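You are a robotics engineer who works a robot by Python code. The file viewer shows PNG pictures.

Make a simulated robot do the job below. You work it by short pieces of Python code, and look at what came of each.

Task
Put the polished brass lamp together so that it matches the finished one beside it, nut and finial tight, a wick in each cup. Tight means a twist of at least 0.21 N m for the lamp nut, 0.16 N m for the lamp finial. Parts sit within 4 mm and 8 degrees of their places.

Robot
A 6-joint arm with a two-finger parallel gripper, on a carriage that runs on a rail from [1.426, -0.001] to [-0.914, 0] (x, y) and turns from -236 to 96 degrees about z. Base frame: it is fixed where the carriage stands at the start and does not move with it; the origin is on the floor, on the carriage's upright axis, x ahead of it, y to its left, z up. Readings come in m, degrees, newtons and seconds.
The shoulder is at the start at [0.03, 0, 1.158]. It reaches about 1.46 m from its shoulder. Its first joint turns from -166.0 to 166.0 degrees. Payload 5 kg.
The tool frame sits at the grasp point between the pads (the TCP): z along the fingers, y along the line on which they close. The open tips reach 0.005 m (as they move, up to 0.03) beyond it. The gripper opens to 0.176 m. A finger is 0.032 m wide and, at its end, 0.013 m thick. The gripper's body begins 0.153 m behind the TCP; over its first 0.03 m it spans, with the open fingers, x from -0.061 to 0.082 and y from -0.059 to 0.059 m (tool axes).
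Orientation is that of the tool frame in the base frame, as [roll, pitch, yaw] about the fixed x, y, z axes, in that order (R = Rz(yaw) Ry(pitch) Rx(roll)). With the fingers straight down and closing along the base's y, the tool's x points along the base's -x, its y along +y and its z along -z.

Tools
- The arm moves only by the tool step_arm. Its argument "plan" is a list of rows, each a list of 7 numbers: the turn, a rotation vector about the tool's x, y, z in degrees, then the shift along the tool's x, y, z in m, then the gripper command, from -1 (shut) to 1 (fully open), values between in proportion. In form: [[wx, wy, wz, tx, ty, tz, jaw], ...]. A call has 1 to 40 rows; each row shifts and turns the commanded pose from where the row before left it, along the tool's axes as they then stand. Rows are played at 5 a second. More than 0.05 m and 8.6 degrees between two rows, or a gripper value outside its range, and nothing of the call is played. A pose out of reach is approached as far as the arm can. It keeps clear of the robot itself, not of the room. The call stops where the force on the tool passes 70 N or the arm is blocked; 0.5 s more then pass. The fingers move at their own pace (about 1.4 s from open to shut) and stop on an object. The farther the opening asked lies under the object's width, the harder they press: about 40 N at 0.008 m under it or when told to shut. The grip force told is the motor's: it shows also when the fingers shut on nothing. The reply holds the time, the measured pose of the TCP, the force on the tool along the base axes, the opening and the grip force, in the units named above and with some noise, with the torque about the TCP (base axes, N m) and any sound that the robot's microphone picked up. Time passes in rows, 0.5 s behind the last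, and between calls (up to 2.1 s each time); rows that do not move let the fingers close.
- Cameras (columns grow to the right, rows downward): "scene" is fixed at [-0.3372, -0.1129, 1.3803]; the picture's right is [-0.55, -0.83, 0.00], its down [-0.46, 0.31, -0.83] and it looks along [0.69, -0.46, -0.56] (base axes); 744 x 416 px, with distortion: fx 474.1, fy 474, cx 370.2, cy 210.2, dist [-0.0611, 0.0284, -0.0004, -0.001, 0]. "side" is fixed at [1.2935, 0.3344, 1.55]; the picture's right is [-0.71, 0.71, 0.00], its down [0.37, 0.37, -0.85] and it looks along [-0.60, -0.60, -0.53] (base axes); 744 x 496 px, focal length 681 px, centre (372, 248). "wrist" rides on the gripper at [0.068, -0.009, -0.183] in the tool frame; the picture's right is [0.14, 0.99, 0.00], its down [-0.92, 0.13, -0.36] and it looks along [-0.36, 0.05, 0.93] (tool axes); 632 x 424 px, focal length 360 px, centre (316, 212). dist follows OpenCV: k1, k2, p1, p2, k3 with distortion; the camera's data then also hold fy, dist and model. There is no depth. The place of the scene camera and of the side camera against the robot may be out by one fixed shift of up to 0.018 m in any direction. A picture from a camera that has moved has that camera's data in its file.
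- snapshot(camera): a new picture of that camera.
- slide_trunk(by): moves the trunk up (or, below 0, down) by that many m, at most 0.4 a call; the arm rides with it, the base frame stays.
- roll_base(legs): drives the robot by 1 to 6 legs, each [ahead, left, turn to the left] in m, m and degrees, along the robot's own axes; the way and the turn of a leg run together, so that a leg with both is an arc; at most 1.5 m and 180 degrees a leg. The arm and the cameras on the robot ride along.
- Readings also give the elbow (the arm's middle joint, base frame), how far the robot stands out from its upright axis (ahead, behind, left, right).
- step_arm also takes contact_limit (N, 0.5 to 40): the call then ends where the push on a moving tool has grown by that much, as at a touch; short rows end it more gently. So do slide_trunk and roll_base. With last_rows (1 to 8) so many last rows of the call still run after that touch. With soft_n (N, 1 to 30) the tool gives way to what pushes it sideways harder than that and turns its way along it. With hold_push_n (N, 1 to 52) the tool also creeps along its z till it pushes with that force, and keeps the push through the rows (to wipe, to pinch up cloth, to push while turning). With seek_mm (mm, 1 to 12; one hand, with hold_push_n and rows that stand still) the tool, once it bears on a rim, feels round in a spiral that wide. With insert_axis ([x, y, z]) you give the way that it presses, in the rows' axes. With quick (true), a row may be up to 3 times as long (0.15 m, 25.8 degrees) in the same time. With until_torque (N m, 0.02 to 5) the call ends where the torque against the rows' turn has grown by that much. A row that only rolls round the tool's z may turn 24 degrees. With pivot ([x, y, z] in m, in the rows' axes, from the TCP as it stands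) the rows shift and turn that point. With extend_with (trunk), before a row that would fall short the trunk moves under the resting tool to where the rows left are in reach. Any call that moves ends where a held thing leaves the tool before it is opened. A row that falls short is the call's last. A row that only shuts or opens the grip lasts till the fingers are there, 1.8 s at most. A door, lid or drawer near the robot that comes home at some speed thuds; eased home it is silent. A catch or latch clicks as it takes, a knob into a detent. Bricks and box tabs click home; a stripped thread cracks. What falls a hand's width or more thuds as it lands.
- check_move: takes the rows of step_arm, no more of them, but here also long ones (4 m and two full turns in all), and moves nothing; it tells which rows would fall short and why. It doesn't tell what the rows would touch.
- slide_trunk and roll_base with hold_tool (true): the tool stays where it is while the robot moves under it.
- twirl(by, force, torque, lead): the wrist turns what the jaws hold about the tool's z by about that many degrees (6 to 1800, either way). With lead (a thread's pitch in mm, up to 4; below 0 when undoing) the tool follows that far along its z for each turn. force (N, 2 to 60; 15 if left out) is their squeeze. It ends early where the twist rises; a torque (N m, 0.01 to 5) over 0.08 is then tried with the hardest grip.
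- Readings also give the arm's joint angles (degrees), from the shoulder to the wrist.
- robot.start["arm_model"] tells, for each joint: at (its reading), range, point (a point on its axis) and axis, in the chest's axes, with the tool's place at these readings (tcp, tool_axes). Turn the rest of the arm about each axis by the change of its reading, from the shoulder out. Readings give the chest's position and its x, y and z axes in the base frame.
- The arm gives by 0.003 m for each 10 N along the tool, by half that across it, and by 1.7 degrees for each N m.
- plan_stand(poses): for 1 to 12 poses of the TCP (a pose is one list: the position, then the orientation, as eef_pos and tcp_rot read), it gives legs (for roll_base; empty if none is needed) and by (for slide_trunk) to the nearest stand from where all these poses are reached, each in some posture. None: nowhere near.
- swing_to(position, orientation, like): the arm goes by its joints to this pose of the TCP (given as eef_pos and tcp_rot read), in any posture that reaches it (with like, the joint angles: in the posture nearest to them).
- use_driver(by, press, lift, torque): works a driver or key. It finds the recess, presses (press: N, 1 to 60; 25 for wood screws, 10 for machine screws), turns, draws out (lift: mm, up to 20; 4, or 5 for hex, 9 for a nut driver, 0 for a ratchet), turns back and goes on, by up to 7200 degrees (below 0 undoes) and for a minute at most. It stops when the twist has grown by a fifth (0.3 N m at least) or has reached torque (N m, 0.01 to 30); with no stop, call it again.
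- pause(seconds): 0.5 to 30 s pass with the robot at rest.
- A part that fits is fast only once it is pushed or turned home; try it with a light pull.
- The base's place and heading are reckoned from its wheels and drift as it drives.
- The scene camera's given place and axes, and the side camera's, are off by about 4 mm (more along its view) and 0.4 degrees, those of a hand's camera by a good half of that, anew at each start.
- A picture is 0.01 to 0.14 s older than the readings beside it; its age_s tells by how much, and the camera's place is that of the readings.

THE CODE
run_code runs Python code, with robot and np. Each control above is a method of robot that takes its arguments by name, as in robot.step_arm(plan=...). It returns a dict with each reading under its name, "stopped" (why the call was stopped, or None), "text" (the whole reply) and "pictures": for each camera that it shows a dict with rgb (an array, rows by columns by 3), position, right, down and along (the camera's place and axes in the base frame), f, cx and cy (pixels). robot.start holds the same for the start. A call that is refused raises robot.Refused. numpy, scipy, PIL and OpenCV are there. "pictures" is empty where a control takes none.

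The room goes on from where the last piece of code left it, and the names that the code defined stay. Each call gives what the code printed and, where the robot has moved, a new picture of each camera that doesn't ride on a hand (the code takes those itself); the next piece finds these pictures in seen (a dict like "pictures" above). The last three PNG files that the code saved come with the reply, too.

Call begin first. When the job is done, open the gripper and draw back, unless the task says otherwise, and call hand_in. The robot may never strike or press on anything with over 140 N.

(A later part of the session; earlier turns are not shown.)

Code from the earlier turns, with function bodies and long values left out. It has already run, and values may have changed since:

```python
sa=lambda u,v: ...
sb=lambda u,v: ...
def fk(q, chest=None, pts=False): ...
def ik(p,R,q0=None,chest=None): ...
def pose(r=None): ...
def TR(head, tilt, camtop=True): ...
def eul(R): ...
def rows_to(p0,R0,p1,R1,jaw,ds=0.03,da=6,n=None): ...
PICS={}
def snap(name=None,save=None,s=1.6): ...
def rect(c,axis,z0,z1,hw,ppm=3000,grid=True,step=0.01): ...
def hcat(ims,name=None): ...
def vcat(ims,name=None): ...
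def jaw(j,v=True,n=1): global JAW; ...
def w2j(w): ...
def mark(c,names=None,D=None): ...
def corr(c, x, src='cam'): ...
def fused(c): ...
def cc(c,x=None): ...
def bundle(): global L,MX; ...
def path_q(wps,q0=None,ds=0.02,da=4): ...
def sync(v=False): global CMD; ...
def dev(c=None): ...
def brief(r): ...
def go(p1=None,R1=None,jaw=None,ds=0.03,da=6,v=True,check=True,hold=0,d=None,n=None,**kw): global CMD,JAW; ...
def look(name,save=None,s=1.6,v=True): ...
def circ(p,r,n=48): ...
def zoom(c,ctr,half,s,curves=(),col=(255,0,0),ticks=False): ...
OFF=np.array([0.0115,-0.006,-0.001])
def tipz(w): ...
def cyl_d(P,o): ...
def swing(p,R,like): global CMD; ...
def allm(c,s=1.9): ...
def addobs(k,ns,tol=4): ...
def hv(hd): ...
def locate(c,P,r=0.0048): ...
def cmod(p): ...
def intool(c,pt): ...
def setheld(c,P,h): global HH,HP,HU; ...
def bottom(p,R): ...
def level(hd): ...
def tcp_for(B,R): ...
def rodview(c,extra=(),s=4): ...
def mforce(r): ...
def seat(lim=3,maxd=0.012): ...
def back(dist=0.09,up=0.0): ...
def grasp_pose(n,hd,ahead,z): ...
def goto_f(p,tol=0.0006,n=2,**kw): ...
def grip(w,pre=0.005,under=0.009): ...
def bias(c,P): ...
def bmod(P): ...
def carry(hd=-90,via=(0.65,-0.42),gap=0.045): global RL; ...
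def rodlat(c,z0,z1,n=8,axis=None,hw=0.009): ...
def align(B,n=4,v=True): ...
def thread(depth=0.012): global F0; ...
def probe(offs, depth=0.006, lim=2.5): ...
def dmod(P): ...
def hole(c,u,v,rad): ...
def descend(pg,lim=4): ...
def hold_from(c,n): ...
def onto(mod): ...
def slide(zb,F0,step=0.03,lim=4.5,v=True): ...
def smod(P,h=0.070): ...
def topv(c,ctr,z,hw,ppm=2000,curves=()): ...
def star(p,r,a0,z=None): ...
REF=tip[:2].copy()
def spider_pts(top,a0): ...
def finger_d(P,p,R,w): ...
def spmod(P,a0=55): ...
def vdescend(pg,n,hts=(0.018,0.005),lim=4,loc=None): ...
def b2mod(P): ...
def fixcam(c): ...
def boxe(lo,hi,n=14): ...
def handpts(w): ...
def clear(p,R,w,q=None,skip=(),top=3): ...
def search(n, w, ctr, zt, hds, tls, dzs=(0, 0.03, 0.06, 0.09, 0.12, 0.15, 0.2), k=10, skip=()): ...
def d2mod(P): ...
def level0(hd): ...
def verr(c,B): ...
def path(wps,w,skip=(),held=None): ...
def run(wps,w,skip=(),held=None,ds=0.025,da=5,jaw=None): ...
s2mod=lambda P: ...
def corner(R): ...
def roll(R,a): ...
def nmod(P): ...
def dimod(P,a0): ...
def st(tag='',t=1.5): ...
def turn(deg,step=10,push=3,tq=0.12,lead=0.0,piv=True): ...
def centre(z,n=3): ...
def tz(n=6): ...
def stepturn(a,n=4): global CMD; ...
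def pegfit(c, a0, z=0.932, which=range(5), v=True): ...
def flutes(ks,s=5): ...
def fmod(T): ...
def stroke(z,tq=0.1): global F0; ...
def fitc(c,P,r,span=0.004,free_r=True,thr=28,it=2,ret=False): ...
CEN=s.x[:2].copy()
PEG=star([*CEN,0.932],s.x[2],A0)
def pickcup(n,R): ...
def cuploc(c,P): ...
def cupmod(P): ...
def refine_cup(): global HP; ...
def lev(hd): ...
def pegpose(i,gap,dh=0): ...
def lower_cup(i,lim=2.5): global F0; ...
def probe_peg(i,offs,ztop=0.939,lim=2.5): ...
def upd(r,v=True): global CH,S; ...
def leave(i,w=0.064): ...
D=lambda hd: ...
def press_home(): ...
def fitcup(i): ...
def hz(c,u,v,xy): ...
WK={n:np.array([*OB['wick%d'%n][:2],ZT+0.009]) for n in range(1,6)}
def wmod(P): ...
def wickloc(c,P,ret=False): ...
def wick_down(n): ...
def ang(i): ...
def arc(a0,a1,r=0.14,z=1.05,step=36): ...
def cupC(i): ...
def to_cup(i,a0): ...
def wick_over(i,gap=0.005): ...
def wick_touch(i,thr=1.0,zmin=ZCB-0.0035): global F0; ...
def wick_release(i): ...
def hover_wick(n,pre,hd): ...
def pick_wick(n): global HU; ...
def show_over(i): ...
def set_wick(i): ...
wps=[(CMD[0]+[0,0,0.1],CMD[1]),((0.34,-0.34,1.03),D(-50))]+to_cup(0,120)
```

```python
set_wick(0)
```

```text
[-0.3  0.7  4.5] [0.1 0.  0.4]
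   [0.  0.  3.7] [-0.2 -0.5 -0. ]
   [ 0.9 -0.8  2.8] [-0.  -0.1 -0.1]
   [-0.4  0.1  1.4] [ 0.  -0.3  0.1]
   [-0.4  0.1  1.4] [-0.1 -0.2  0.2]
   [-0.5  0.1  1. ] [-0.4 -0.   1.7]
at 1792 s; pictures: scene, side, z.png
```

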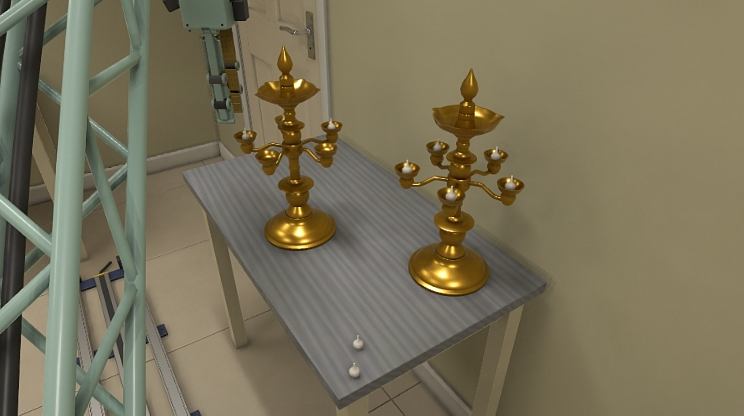

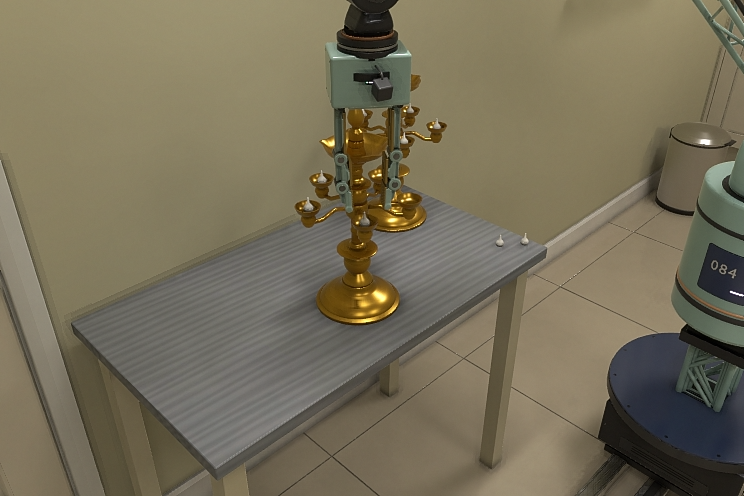

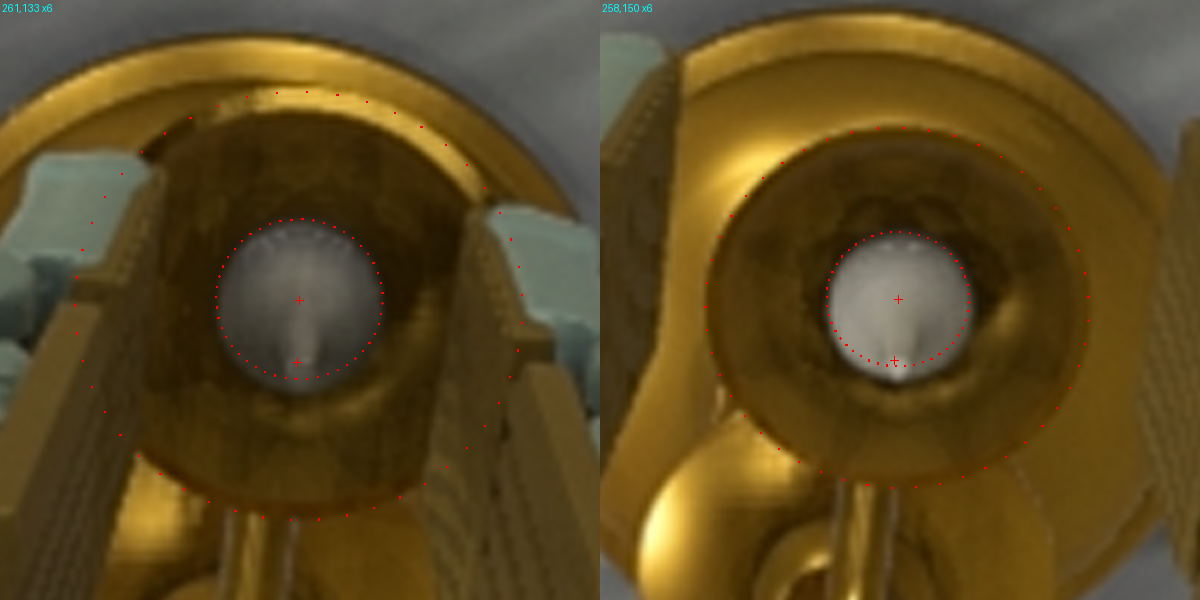

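```python
sync()
hover_wick(3,arc(ang(0),120)+[((0.25,-0.37,1.02),D(-45))],-45)
```

```text
wp [ 0.6082 -0.3755  1.05  ] [ 23.6  43.    0.   65.    0.   71.9 101.9] True min q6 70.6 max dq 1.4 ('mywick0', 38)
  wp [ 0.5336 -0.3496  1.05  ] [24.  35.6  0.  79.8  0.  64.6 68.8] True min q6 64.6 max dq 3.7 ('mywick0', 44)
  wp [ 0.4569 -0.3682  1.05  ] [27.4 30.4  0.  89.6  0.  60.  32.6] True min q6 60.0 max dq 4.1 ('mydish', 49)
  wp [ 0.25 -0.37  1.02] [ 36.4  18.6   0.  114.8   0.   46.6   8.6] True min q6 46.6 max dq 2.1 ('mycup1', 57)
  wp [ 0.15   -0.4114  0.88  ] [ 45.7  25.3   0.  127.4   0.   27.3  -0.7] True min q6 27.3 max dq 1.7 ('wick3', 103)
  wp [ 0.15   -0.4114  0.8   ] [ 45.7  32.4   0.  129.6  -0.   18.   -0.7] True min q6 18.0 max dq 1.6 ('wick3', 27)
   eef-cmd [ 1.5  1.4 -1.8] [ 0.28  0.14 -0.  ] fused-cmd [ 0.9  1.  -1.2] [0.24 0.11 0.01] q [45.6, 32.6, 0.0, 129.4, 0.4, 18.2, -0.9]
(array([ 0.1482, -0.4123,  0.7282]), np.float64(8.899292213403422), 60, np.float64(0.1967541306320184)) [-1.7735 -0.8687  0.    ]
at 1803 s; pictures: scene, side, v1.png, z.png
```

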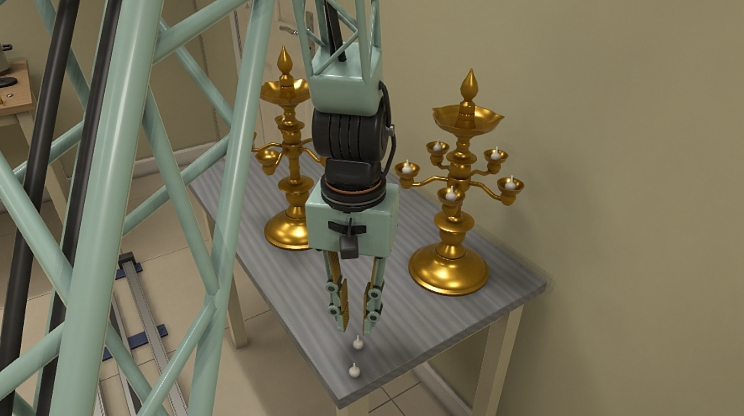

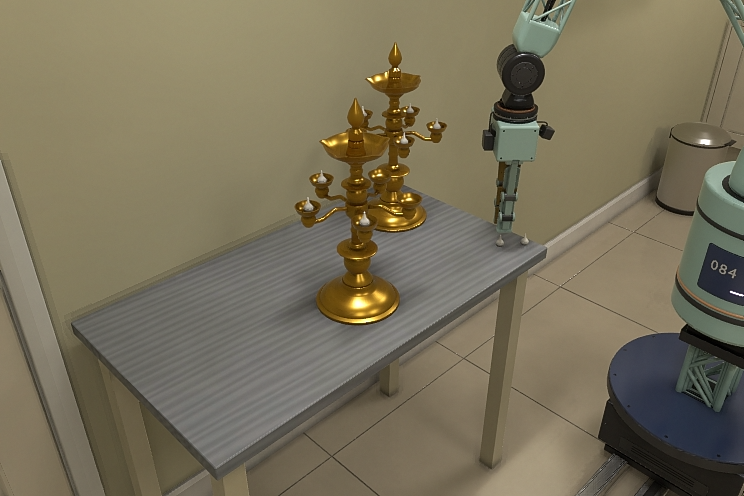

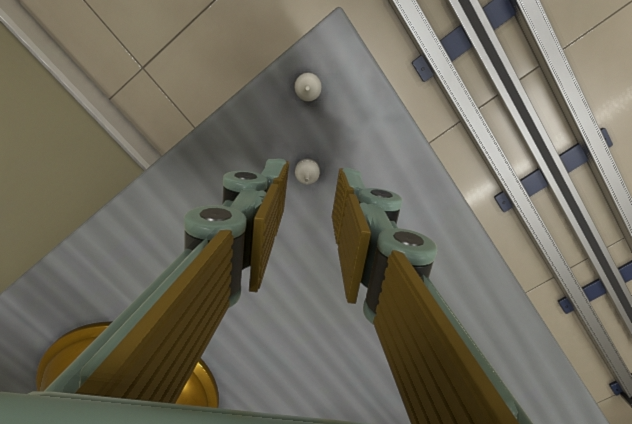

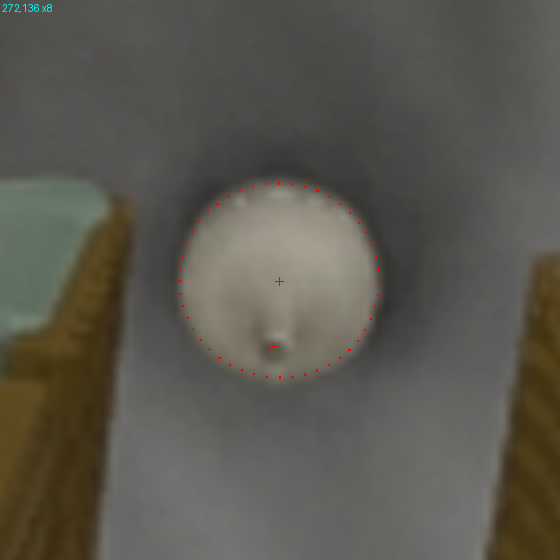

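```python
print(wickloc(PICS and cc(PICS['wh3']),WK[4],True))
pick_wick(3)
```

```text
(array([ 0.1028, -0.3766,  0.7282]), np.float64(9.028207165508363), 60, np.float64(0.25880493281224837))
at [-0.5899  0.8731  0.1292] 
in tool [-1.17 -0.26 42.02] (np.float64(8.925015740565087), 52, np.float64(0.19171064637097324))
t 1810.4 p [0.1465, -0.4105, 0.7706] rot [179.9, -0.3, 135.0] F [0.5, -1.0, 0.1] T [0.0, -0.01, -0.02] open 0.0027 grip 33.6 stop None
   > mean force: [0.06, 0.09, -0.07]
   > stops so far: 1, the hardest at 94 N
[-0.0011  0.      0.021 ]
t 1812.1 p [0.148, -0.4114, 0.7821] rot [179.9, -0.3, 135.0] F [0.0, -0.6, 0.6] T [0.02, -0.01, 0.04] open 0.0027 grip 33.2 stop None
   > mean force: [-0.24, -0.02, -0.59]
   > stops so far: 1, the hardest at 94 N
at 1812 s; pictures: scene, side, z.png
```

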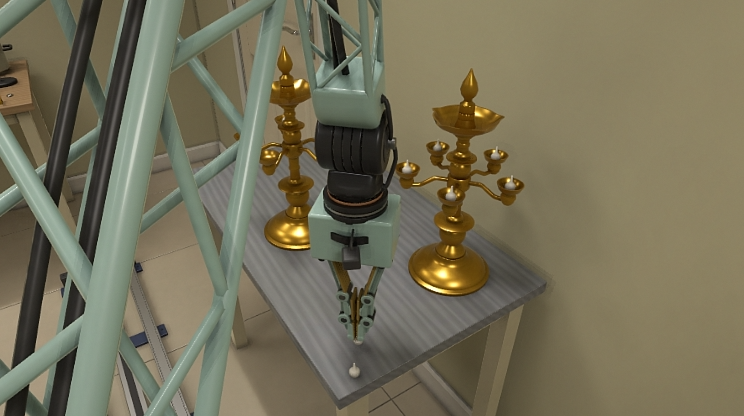

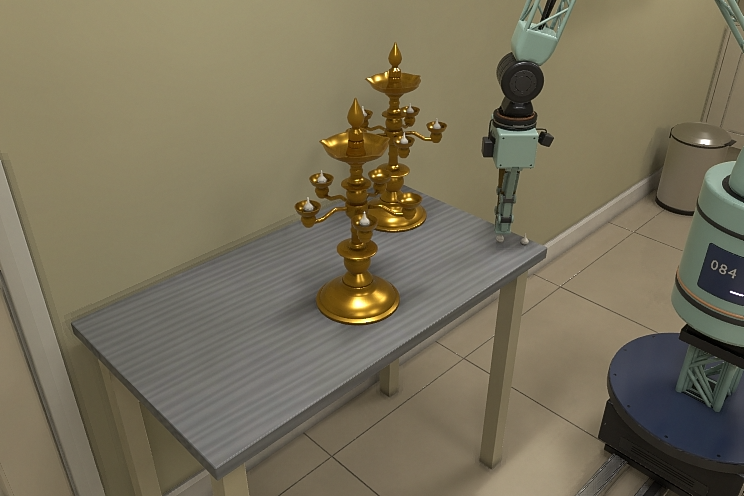

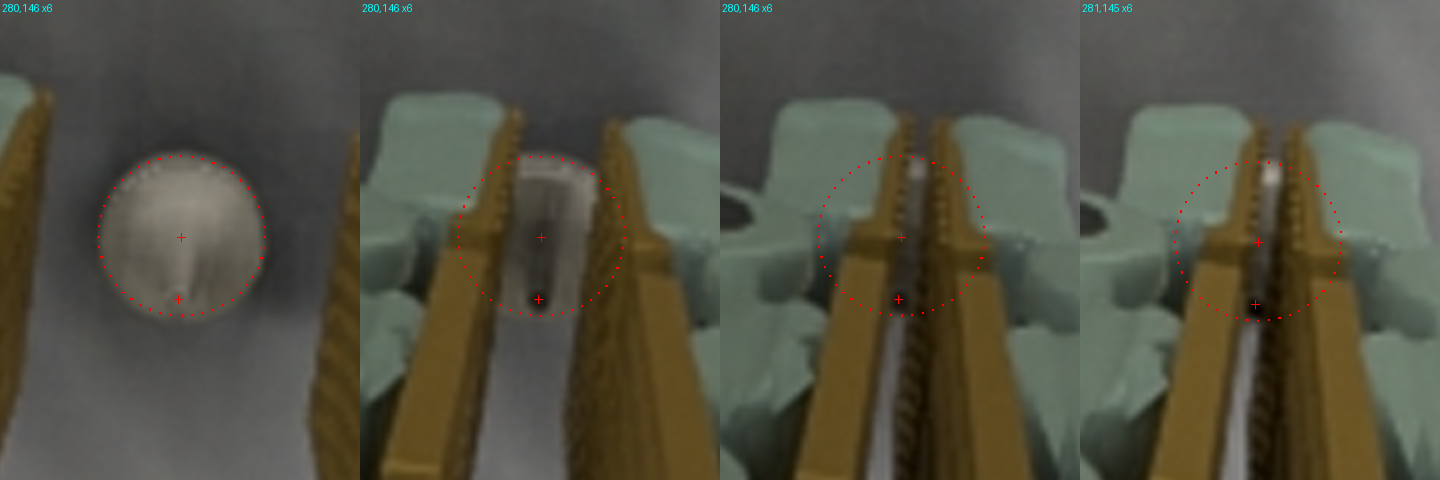

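```python
PEG[2][:2]=(0.4334,-0.5210); PEG[1][:2]=(0.4676,-0.4096); WK[4][:2]=(0.1028,-0.3766)
Cd=np.array([*CEN[:2],1.062])
ims=[]
for k in ('p2','p1','mc2'):
    c=cc(PICS[k]); ims.append(zoom(c,(300,340),(150,84),2.5,[circ(Cd,0.068),circ(Cd,0.078)]))
vcat(ims).save('z.png')
s=dict(seen['side']); s['position']=np.array(s['position'])+OFF
zoom(s,Cd,(60,40),7,[circ(Cd,0.068)]).save('z2.png')
```

```text
at 1812 s; pictures: z.png, z2.png
```

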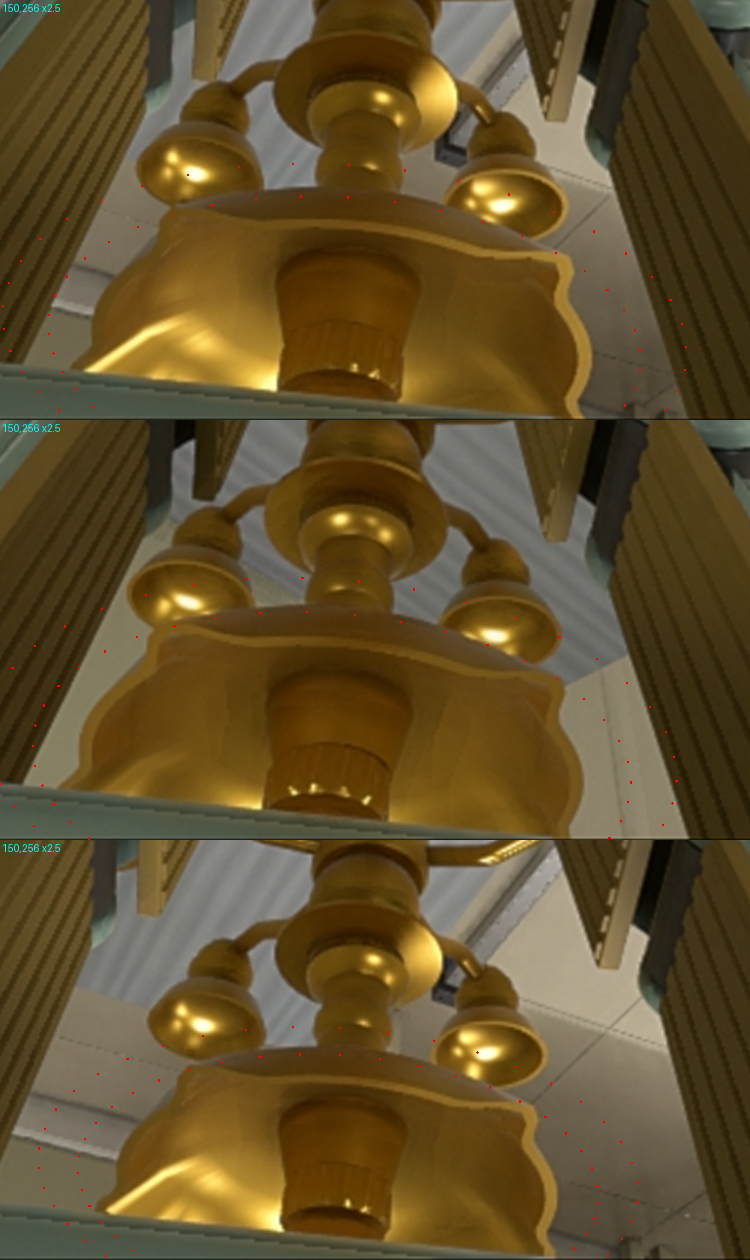

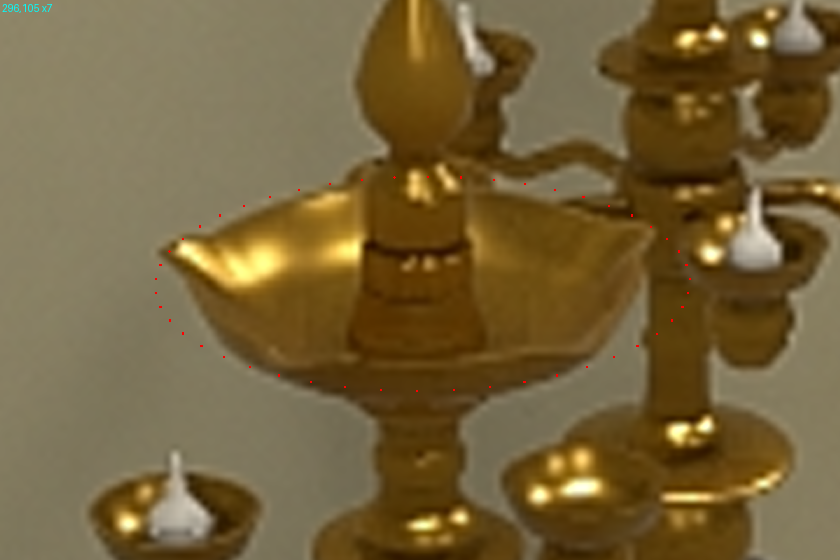

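```python
wps=[(CMD[0]+[0,0,0.1],CMD[1]),((0.28,-0.43,1.03),D(-25))]+to_cup(2,185)
run(wps,0.004,held=0.009,ds=0.02,da=5)
wick_over(2); show_over(2)
```

```text
wp [ 0.1481 -0.4134  0.8834] [ 46.   25.    0.  127.2   0.   27.7  -1. ] True min q6 17.7 max dq 1.7 ('wick4', 40)
  wp [ 0.28 -0.43  1.03] [ 39.   22.5   0.  106.7   0.   50.8 -13.9] True min q6 29.5 max dq 1.8 ('held-wick4', 108)
  wp [ 0.3875 -0.5017  1.05  ] [ 38.1  31.6   0.   87.5   0.   61.  -43.1] True min q6 51.9 max dq 3.3 ('held-mycup2', 40)
  wp [ 0.3942 -0.5339  1.05  ] [ 39.6  33.7   0.   83.4   0.   62.9 -58.1] True min q6 61.4 max dq 3.8 ('held-mycup2', 38)
  wp [ 0.421  -0.5252  1.0337] [ 38.   35.6   0.   81.9   0.   62.5 -56.5] True min q6 62.5 max dq 0.7 ('held-mycup2', 21)
  align err [ 0.2  -1.55 -1.1 ]
  align err [-0.74  0.56 -1.19]
  align err [-0.32  0.27  0.01]
[ 0.3166 -0.266  -0.0061] 0.0027
at 1826 s; pictures: scene, side, z.png
```

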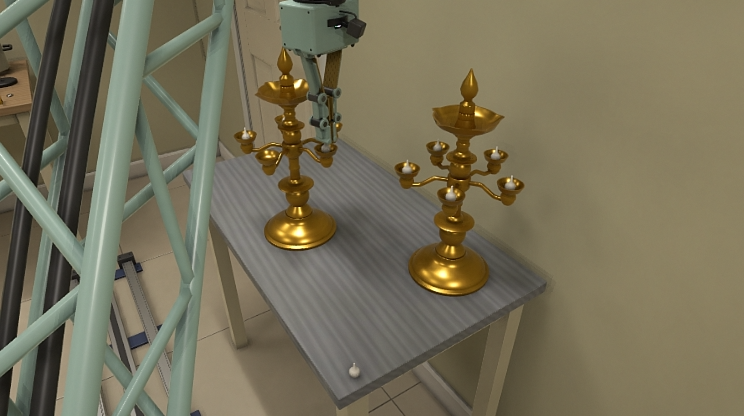

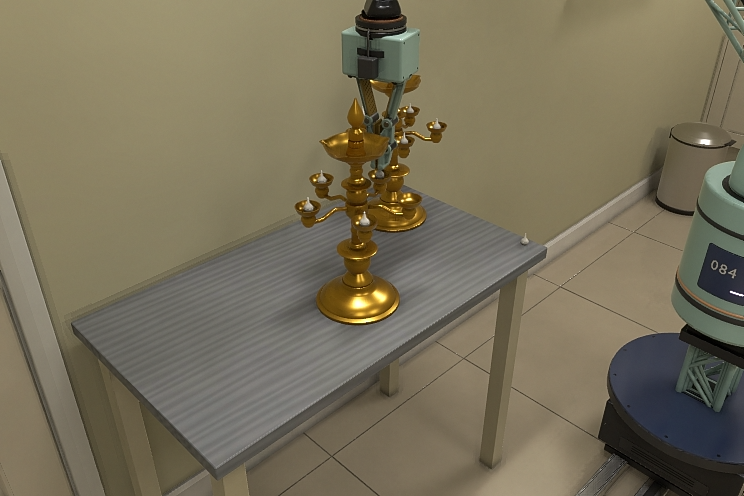

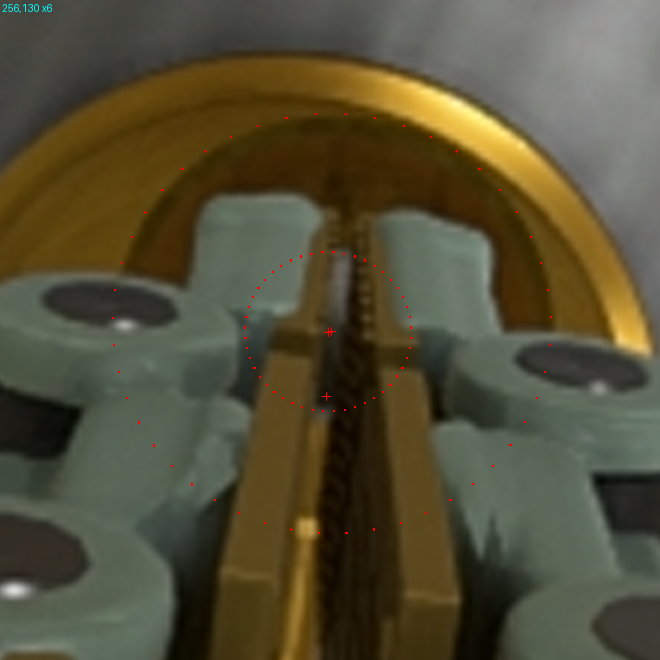

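```python
set_wick(2)
```

```text
[-0.2 -0.9  3.7] [ 0.1 -0.2  0.3]
   [-0.2 -1.2  2.5] [ 0.2 -0.1  0.1]
   [ 0.7 -0.4  1.5] [ 0.5 -0.  -0. ]
   [ 0.7 -0.4  1.5] [-0.   0.   0.2]
   [ 0.6 -0.4  1.2] [ 0.2 -0.   2.2]
at 1843 s; pictures: scene, side, z.png
```

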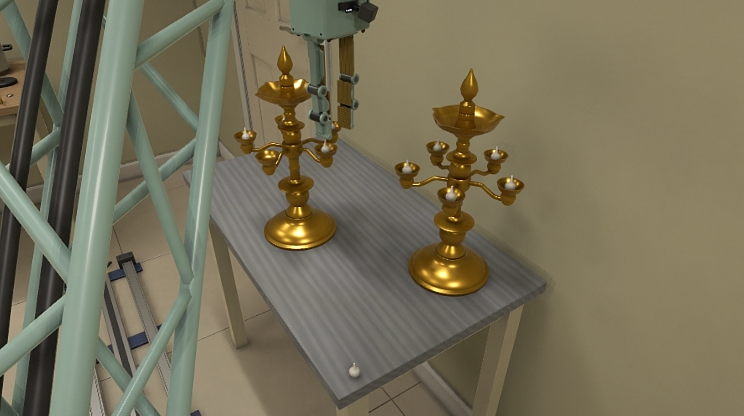

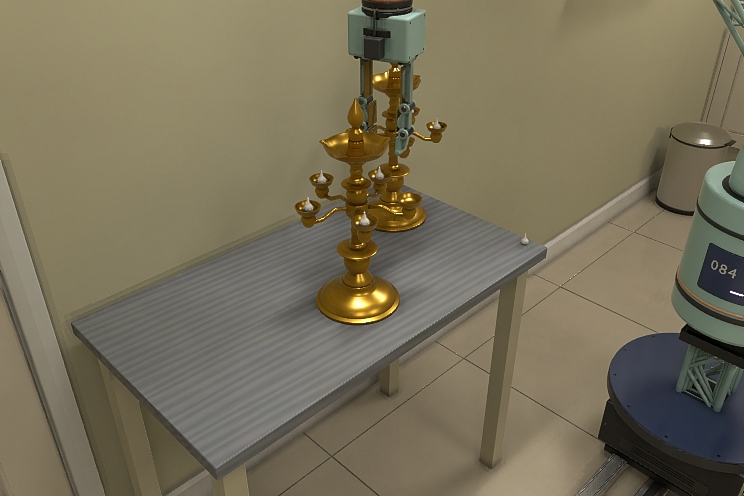

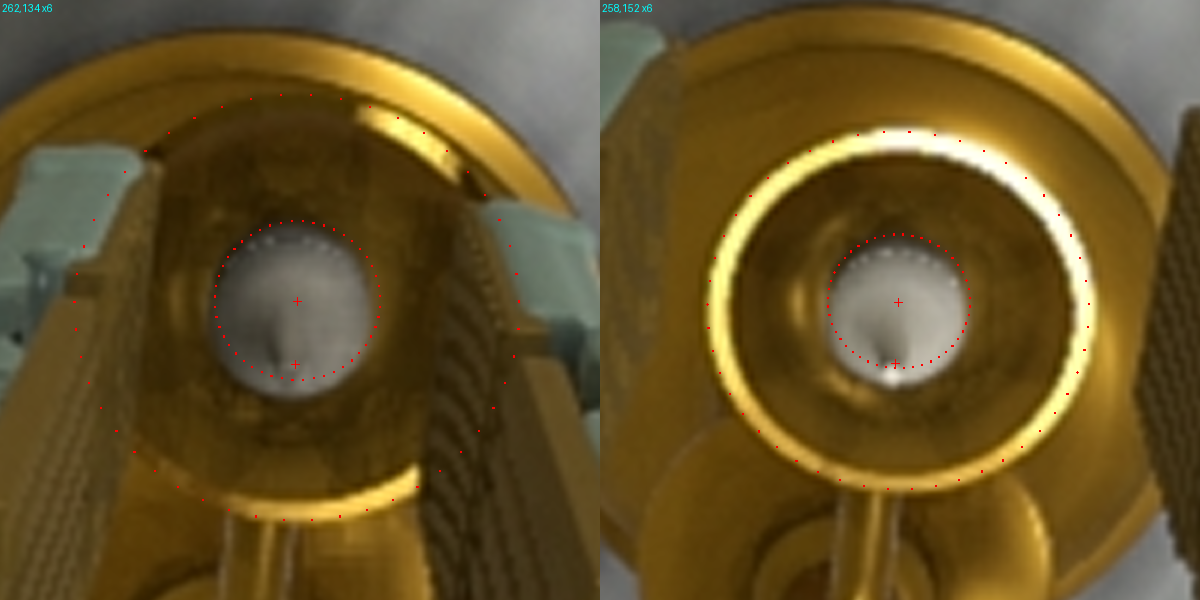

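```python
sync()
hover_wick(4,[(CMD[0]+[-0.03,0,0.02],CMD[1]),((0.25,-0.43,1.03),D(-25))],-47)
```

```text
wp [ 0.38   -0.5296  1.0504] [ 40.   32.6   0.   85.5   0.2  62.1 -58.6] True min q6 61.9 max dq 0.9 ('mywick2', 35)
  wp [ 0.25 -0.43  1.03] [ 40.6  20.8   0.  109.6   0.   49.6 -15.6] True min q6 49.6 max dq 3.6 ('mywick2', 56)
  wp [ 0.1028 -0.3766  0.88  ] [ 46.7  22.2   0.  134.3  -0.   23.5   0.3] True min q6 23.5 max dq 1.9 ('wick4', 103)
  wp [ 0.1028 -0.3766  0.8   ] [ 46.7  30.2   0.  136.7  -0.   13.1   0.3] True min q6 13.1 max dq 1.8 ('wick4', 26)
   eef-cmd [-0.1 -0.7 -0.2] [-0.   -0.14  0.1 ] fused-cmd [ 0.5 -0.1  1. ] [ 0.07 -0.08  0.12] q [46.8, 30.3, 0.0, 136.5, 0.5, 13.2, -0.3]
(array([ 0.1033, -0.3765,  0.7282]), np.float64(8.887072583876792), 60, np.float64(0.24800421457551458)) [0.5355 0.1266 0.    ]
at 1850 s; pictures: scene, side, v1.png, z.png
```

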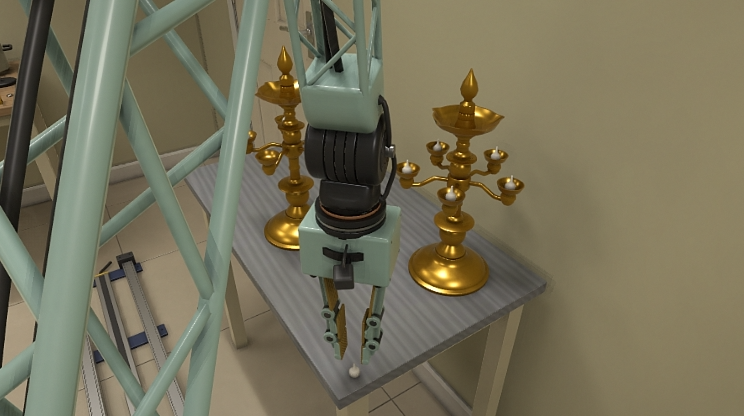

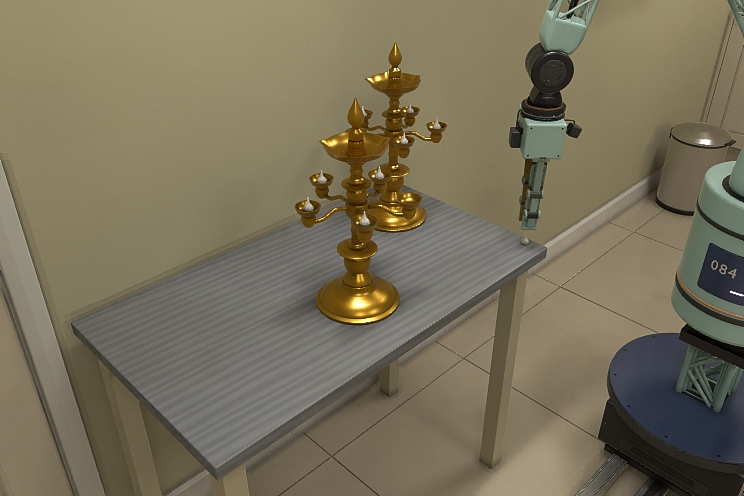

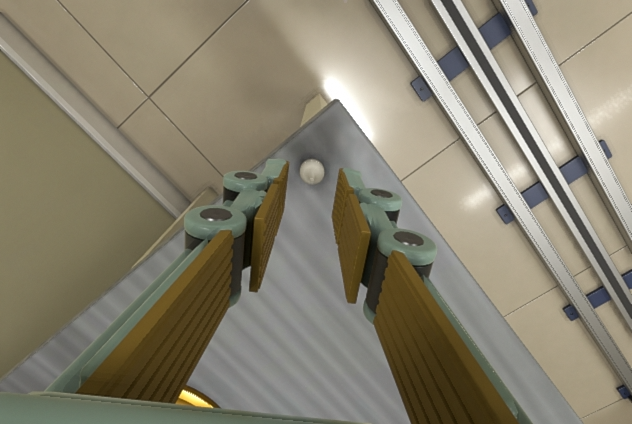

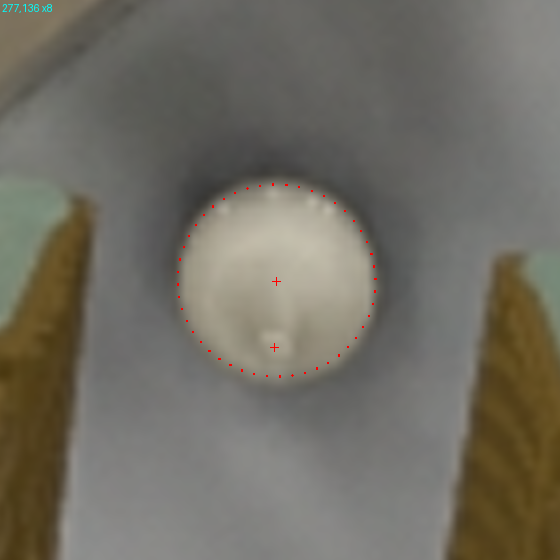

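```python
pick_wick(4)
```

```text
at [ 0.4611 -0.4544 -1.3226] 
in tool [ 0.68 -0.09 40.58] (np.float64(9.021798989177615), 49, np.float64(0.2553372059423289))
in tool [-0.68  0.23 43.19] (np.float64(9.055057715315701), 53, np.float64(0.23189248041697752))
in tool [ 0.38 -0.01 42.61] (np.float64(8.997189265566554), 47, np.float64(0.22342735476108366))
t 1858.9 p [0.1027, -0.3765, 0.7698] rot [179.9, 0.1, 133.1] F [0.3, -0.5, -0.1] T [0.02, 0.05, -0.01] open 0.0028 grip 33.9 stop None
   > mean force: [0.01, -0.06, 0.03]
   > stops so far: 1, the hardest at 94 N
[0.0005 0.     0.0203]
t 1860.6 p [0.1021, -0.3767, 0.7817] rot [179.9, 0.1, 133.1] F [0.1, -0.5, -0.7] T [0.01, 0.0, 0.04] open 0.0028 grip 34.1 stop None
   > mean force: [0.13, 0.02, 0.2]
   > stops so far: 1, the hardest at 94 N
at 1861 s; pictures: scene, side, z.png
```

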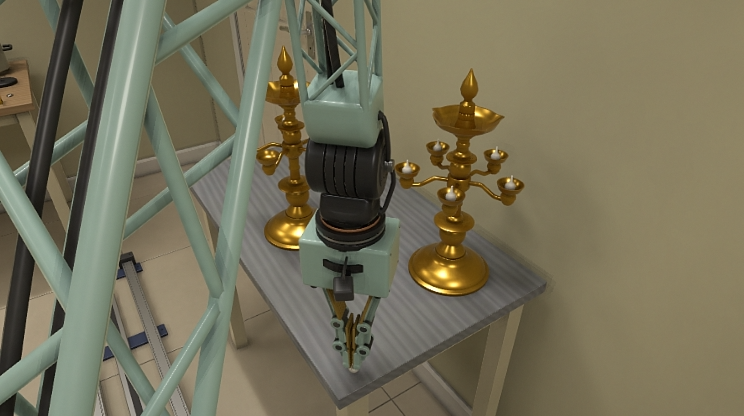

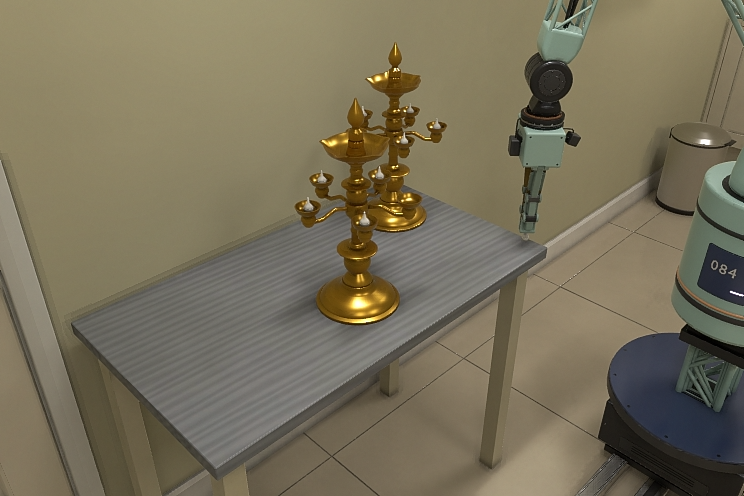

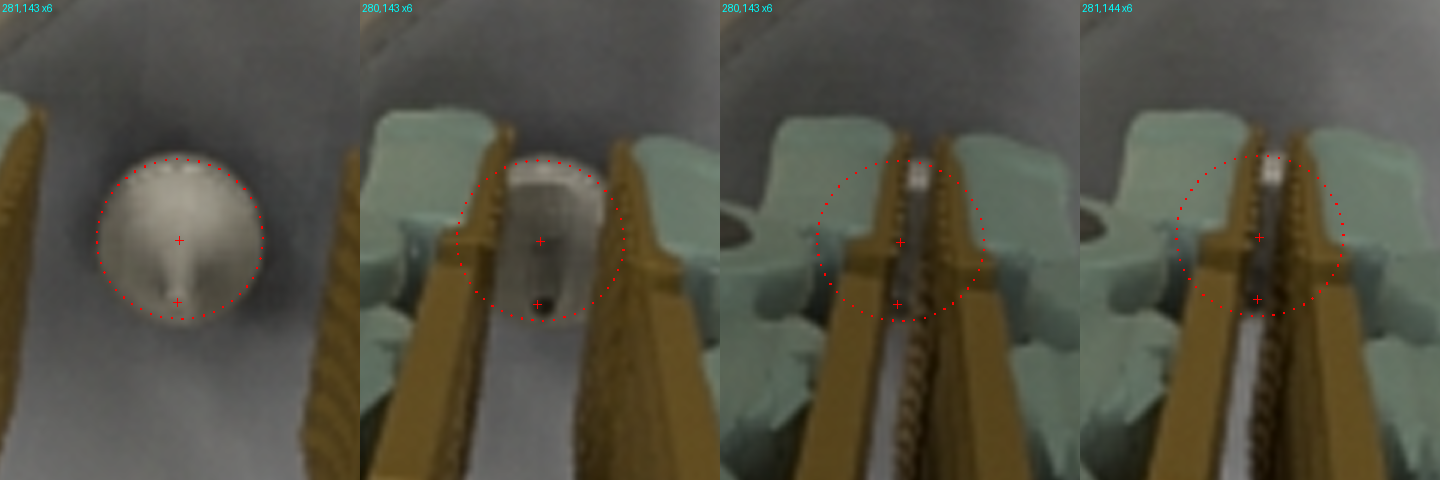

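```python
wps=[(CMD[0]+[0.02,-0.01,0.1],CMD[1]),((0.32,-0.38,1.03),D(-45))]+to_cup(1,140)
run(wps,0.004,held=0.009,ds=0.02,da=5)
wick_over(1); show_over(1)
```

```text
wp [ 0.1226 -0.3863  0.8819] [ 45.9  23.1   0.  131.8   0.   25.1   1.1] True min q6 12.9 max dq 2.1 ('refcup1', 137)
  wp [ 0.32 -0.38  1.03] [ 33.6  22.7   0.  106.4   0.   51.   11.4] True min q6 26.7 max dq 1.7 ('mycup1', 112)
  wp [ 0.4197 -0.3995  1.05  ] [30.7 29.   0.  92.2  0.  58.8  9.3] True min q6 52.0 max dq 2.1 ('held-mycup1', 41)
  wp [ 0.4436 -0.3769  1.05  ] [28.4 29.8  0.  90.7  0.  59.5 25.1] True min q6 59.0 max dq 4.0 ('held-mycup1', 39)
  wp [ 0.4607 -0.4003  1.033 ] [29.3 32.6  0.  87.8  0.  59.6 24.2] True min q6 59.5 max dq 1.0 ('held-mycup1', 21)
  align err [ 0.88 -0.75 -2.68]
  align err [-0.33  1.23  0.33]
  align err [ 0.03 -0.66  0.76]
[ 0.0447  1.0506 -0.828 ] 0.0028
at 1876 s; pictures: scene, side, z.png
```

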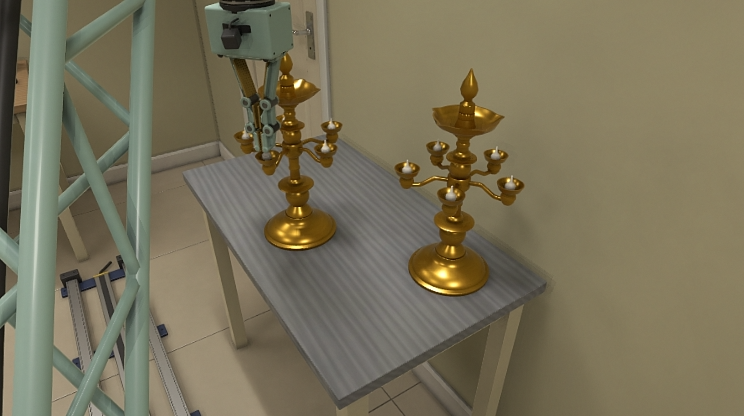

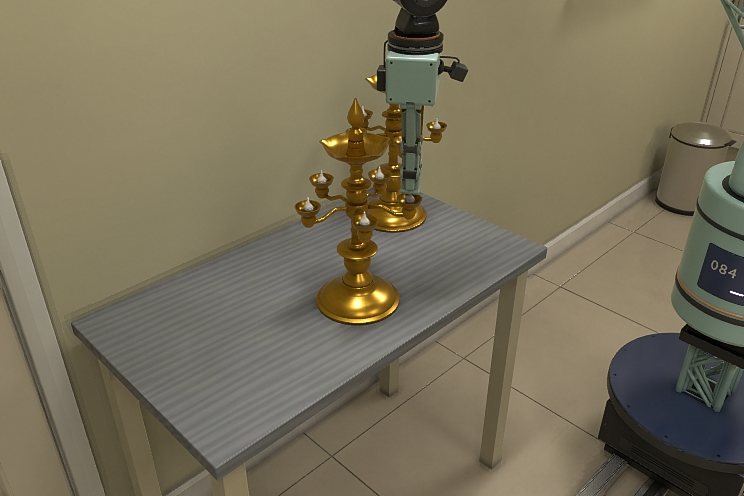

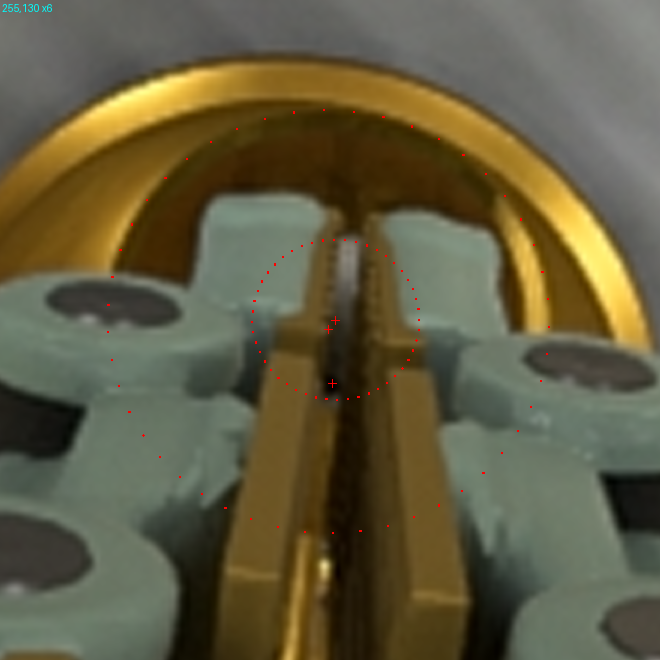

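```python
set_wick(1)
```

```text
[0.2 1.  3.2] [ 0.  -0.1  0.2]
   [-0.3  0.5  2.4] [ 0.  -0.2  0.2]
   [0.  0.1 0.8] [ 0.2 -0.2  0.2]
   [1.  1.1 1.8] [0.1 0.3 0.3]
   [1.  1.1 1.8] [ 0.1 -0.1 -0. ]
   [ 0.  -0.2  0.6] [0.4 0.6 1.9]
at 1895 s; pictures: scene, side, z.png
```

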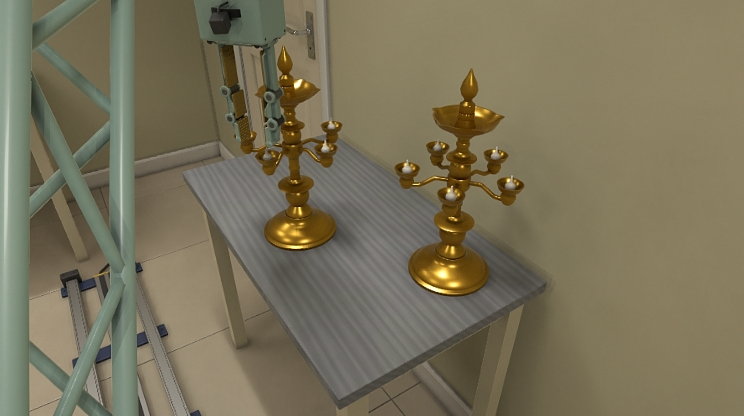

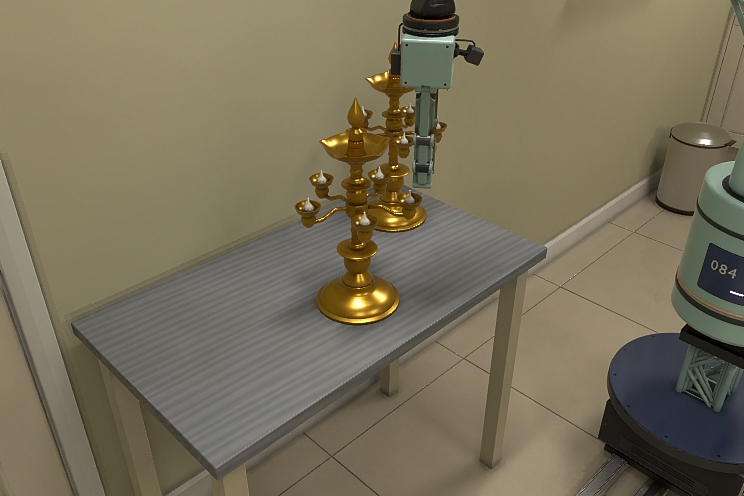

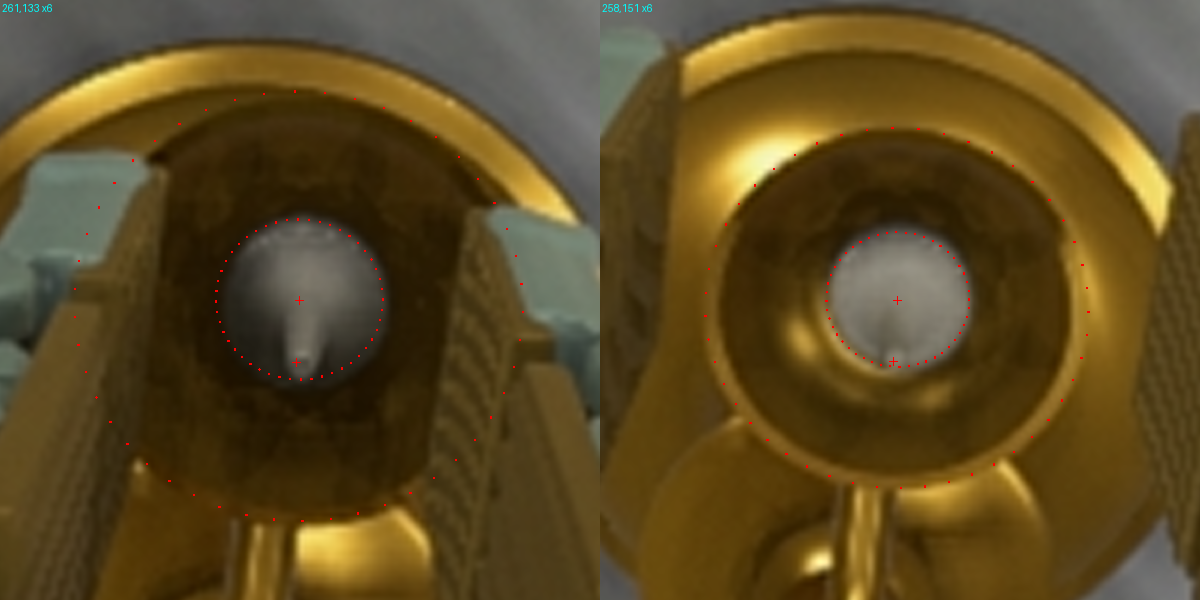

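```python
sync()
R=TR(-112,48,False); dv=0.24*hv(68)
pm=np.array([*(CEN[:2]+dv[:2]),1.07]); pr=np.array([*(REF[:2]+dv[:2]),1.07])
run([((0.42,-0.33,1.07),D(-60))],0.05,ds=0.02,da=4)
jaw(1,n=3,v=False)
run([((0.50,-0.27,1.08),TR(-110,20,False)),(pm,R)],0.176,ds=0.02,da=4); cm=look('fm')
run([((0.42,-0.28,1.08),R),(pr,R)],0.176,ds=0.02,da=4); cr=look('fr')
hcat([zoom(cm,(*CEN[:2],0.93),(110,190),3),zoom(cr,(*REF[:2],0.93),(110,190),3)]).rotate(180).save('z.png')
```

```text
wp [ 0.42 -0.33  1.07] [26.1 25.7  0.  95.5  0.  58.8 33.9] True min q6 58.5 max dq 1.6 ('mywick1', 36)
  wp [ 0.5  -0.27  1.08] [ 11.6  30.8   0.   87.6 -21.7  66.2 108. ] True min q6 57.2 max dq 5.9 ('mydish', 113)
  wp [ 0.6168 -0.2669  1.07  ] [  2.2  48.1   0.   65.9 -44.4  87.6 120.6] True min q6 68.5 max dq 3.3 ('mydish', 118)
   eef-cmd [ 1.9  0.6 -0.2] [ 0.07 -0.1   0.07] fused-cmd [1.8 0.2 0.6] [ 0.02 -0.07  0.14] q [2.2, 48.0, 0.0, 66.0, -44.5, 87.4, 120.5]
  wp [ 0.42 -0.28  1.08] [  3.7  31.5   0.   98.8 -46.9  75.2 131.5] True min q6 75.2 max dq 2.8 ('mydish', 93)
  wp [ 0.3111 -0.4634  1.07  ] [ 19.6  27.1   0.  108.9 -56.7  62.6 128.6] True min q6 62.6 max dq 1.2 ('mydish', 21)
   eef-cmd [-0.5 -0.4 -1.5] [ 0.16 -0.14  0.17] fused-cmd [-0.4 -0.8 -0.7] [ 0.16 -0.16  0.19] q [19.7, 27.2, 0.0, 108.9, -56.8, 62.3, 128.5]
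at 1909 s; pictures: scene, side, z.png
```

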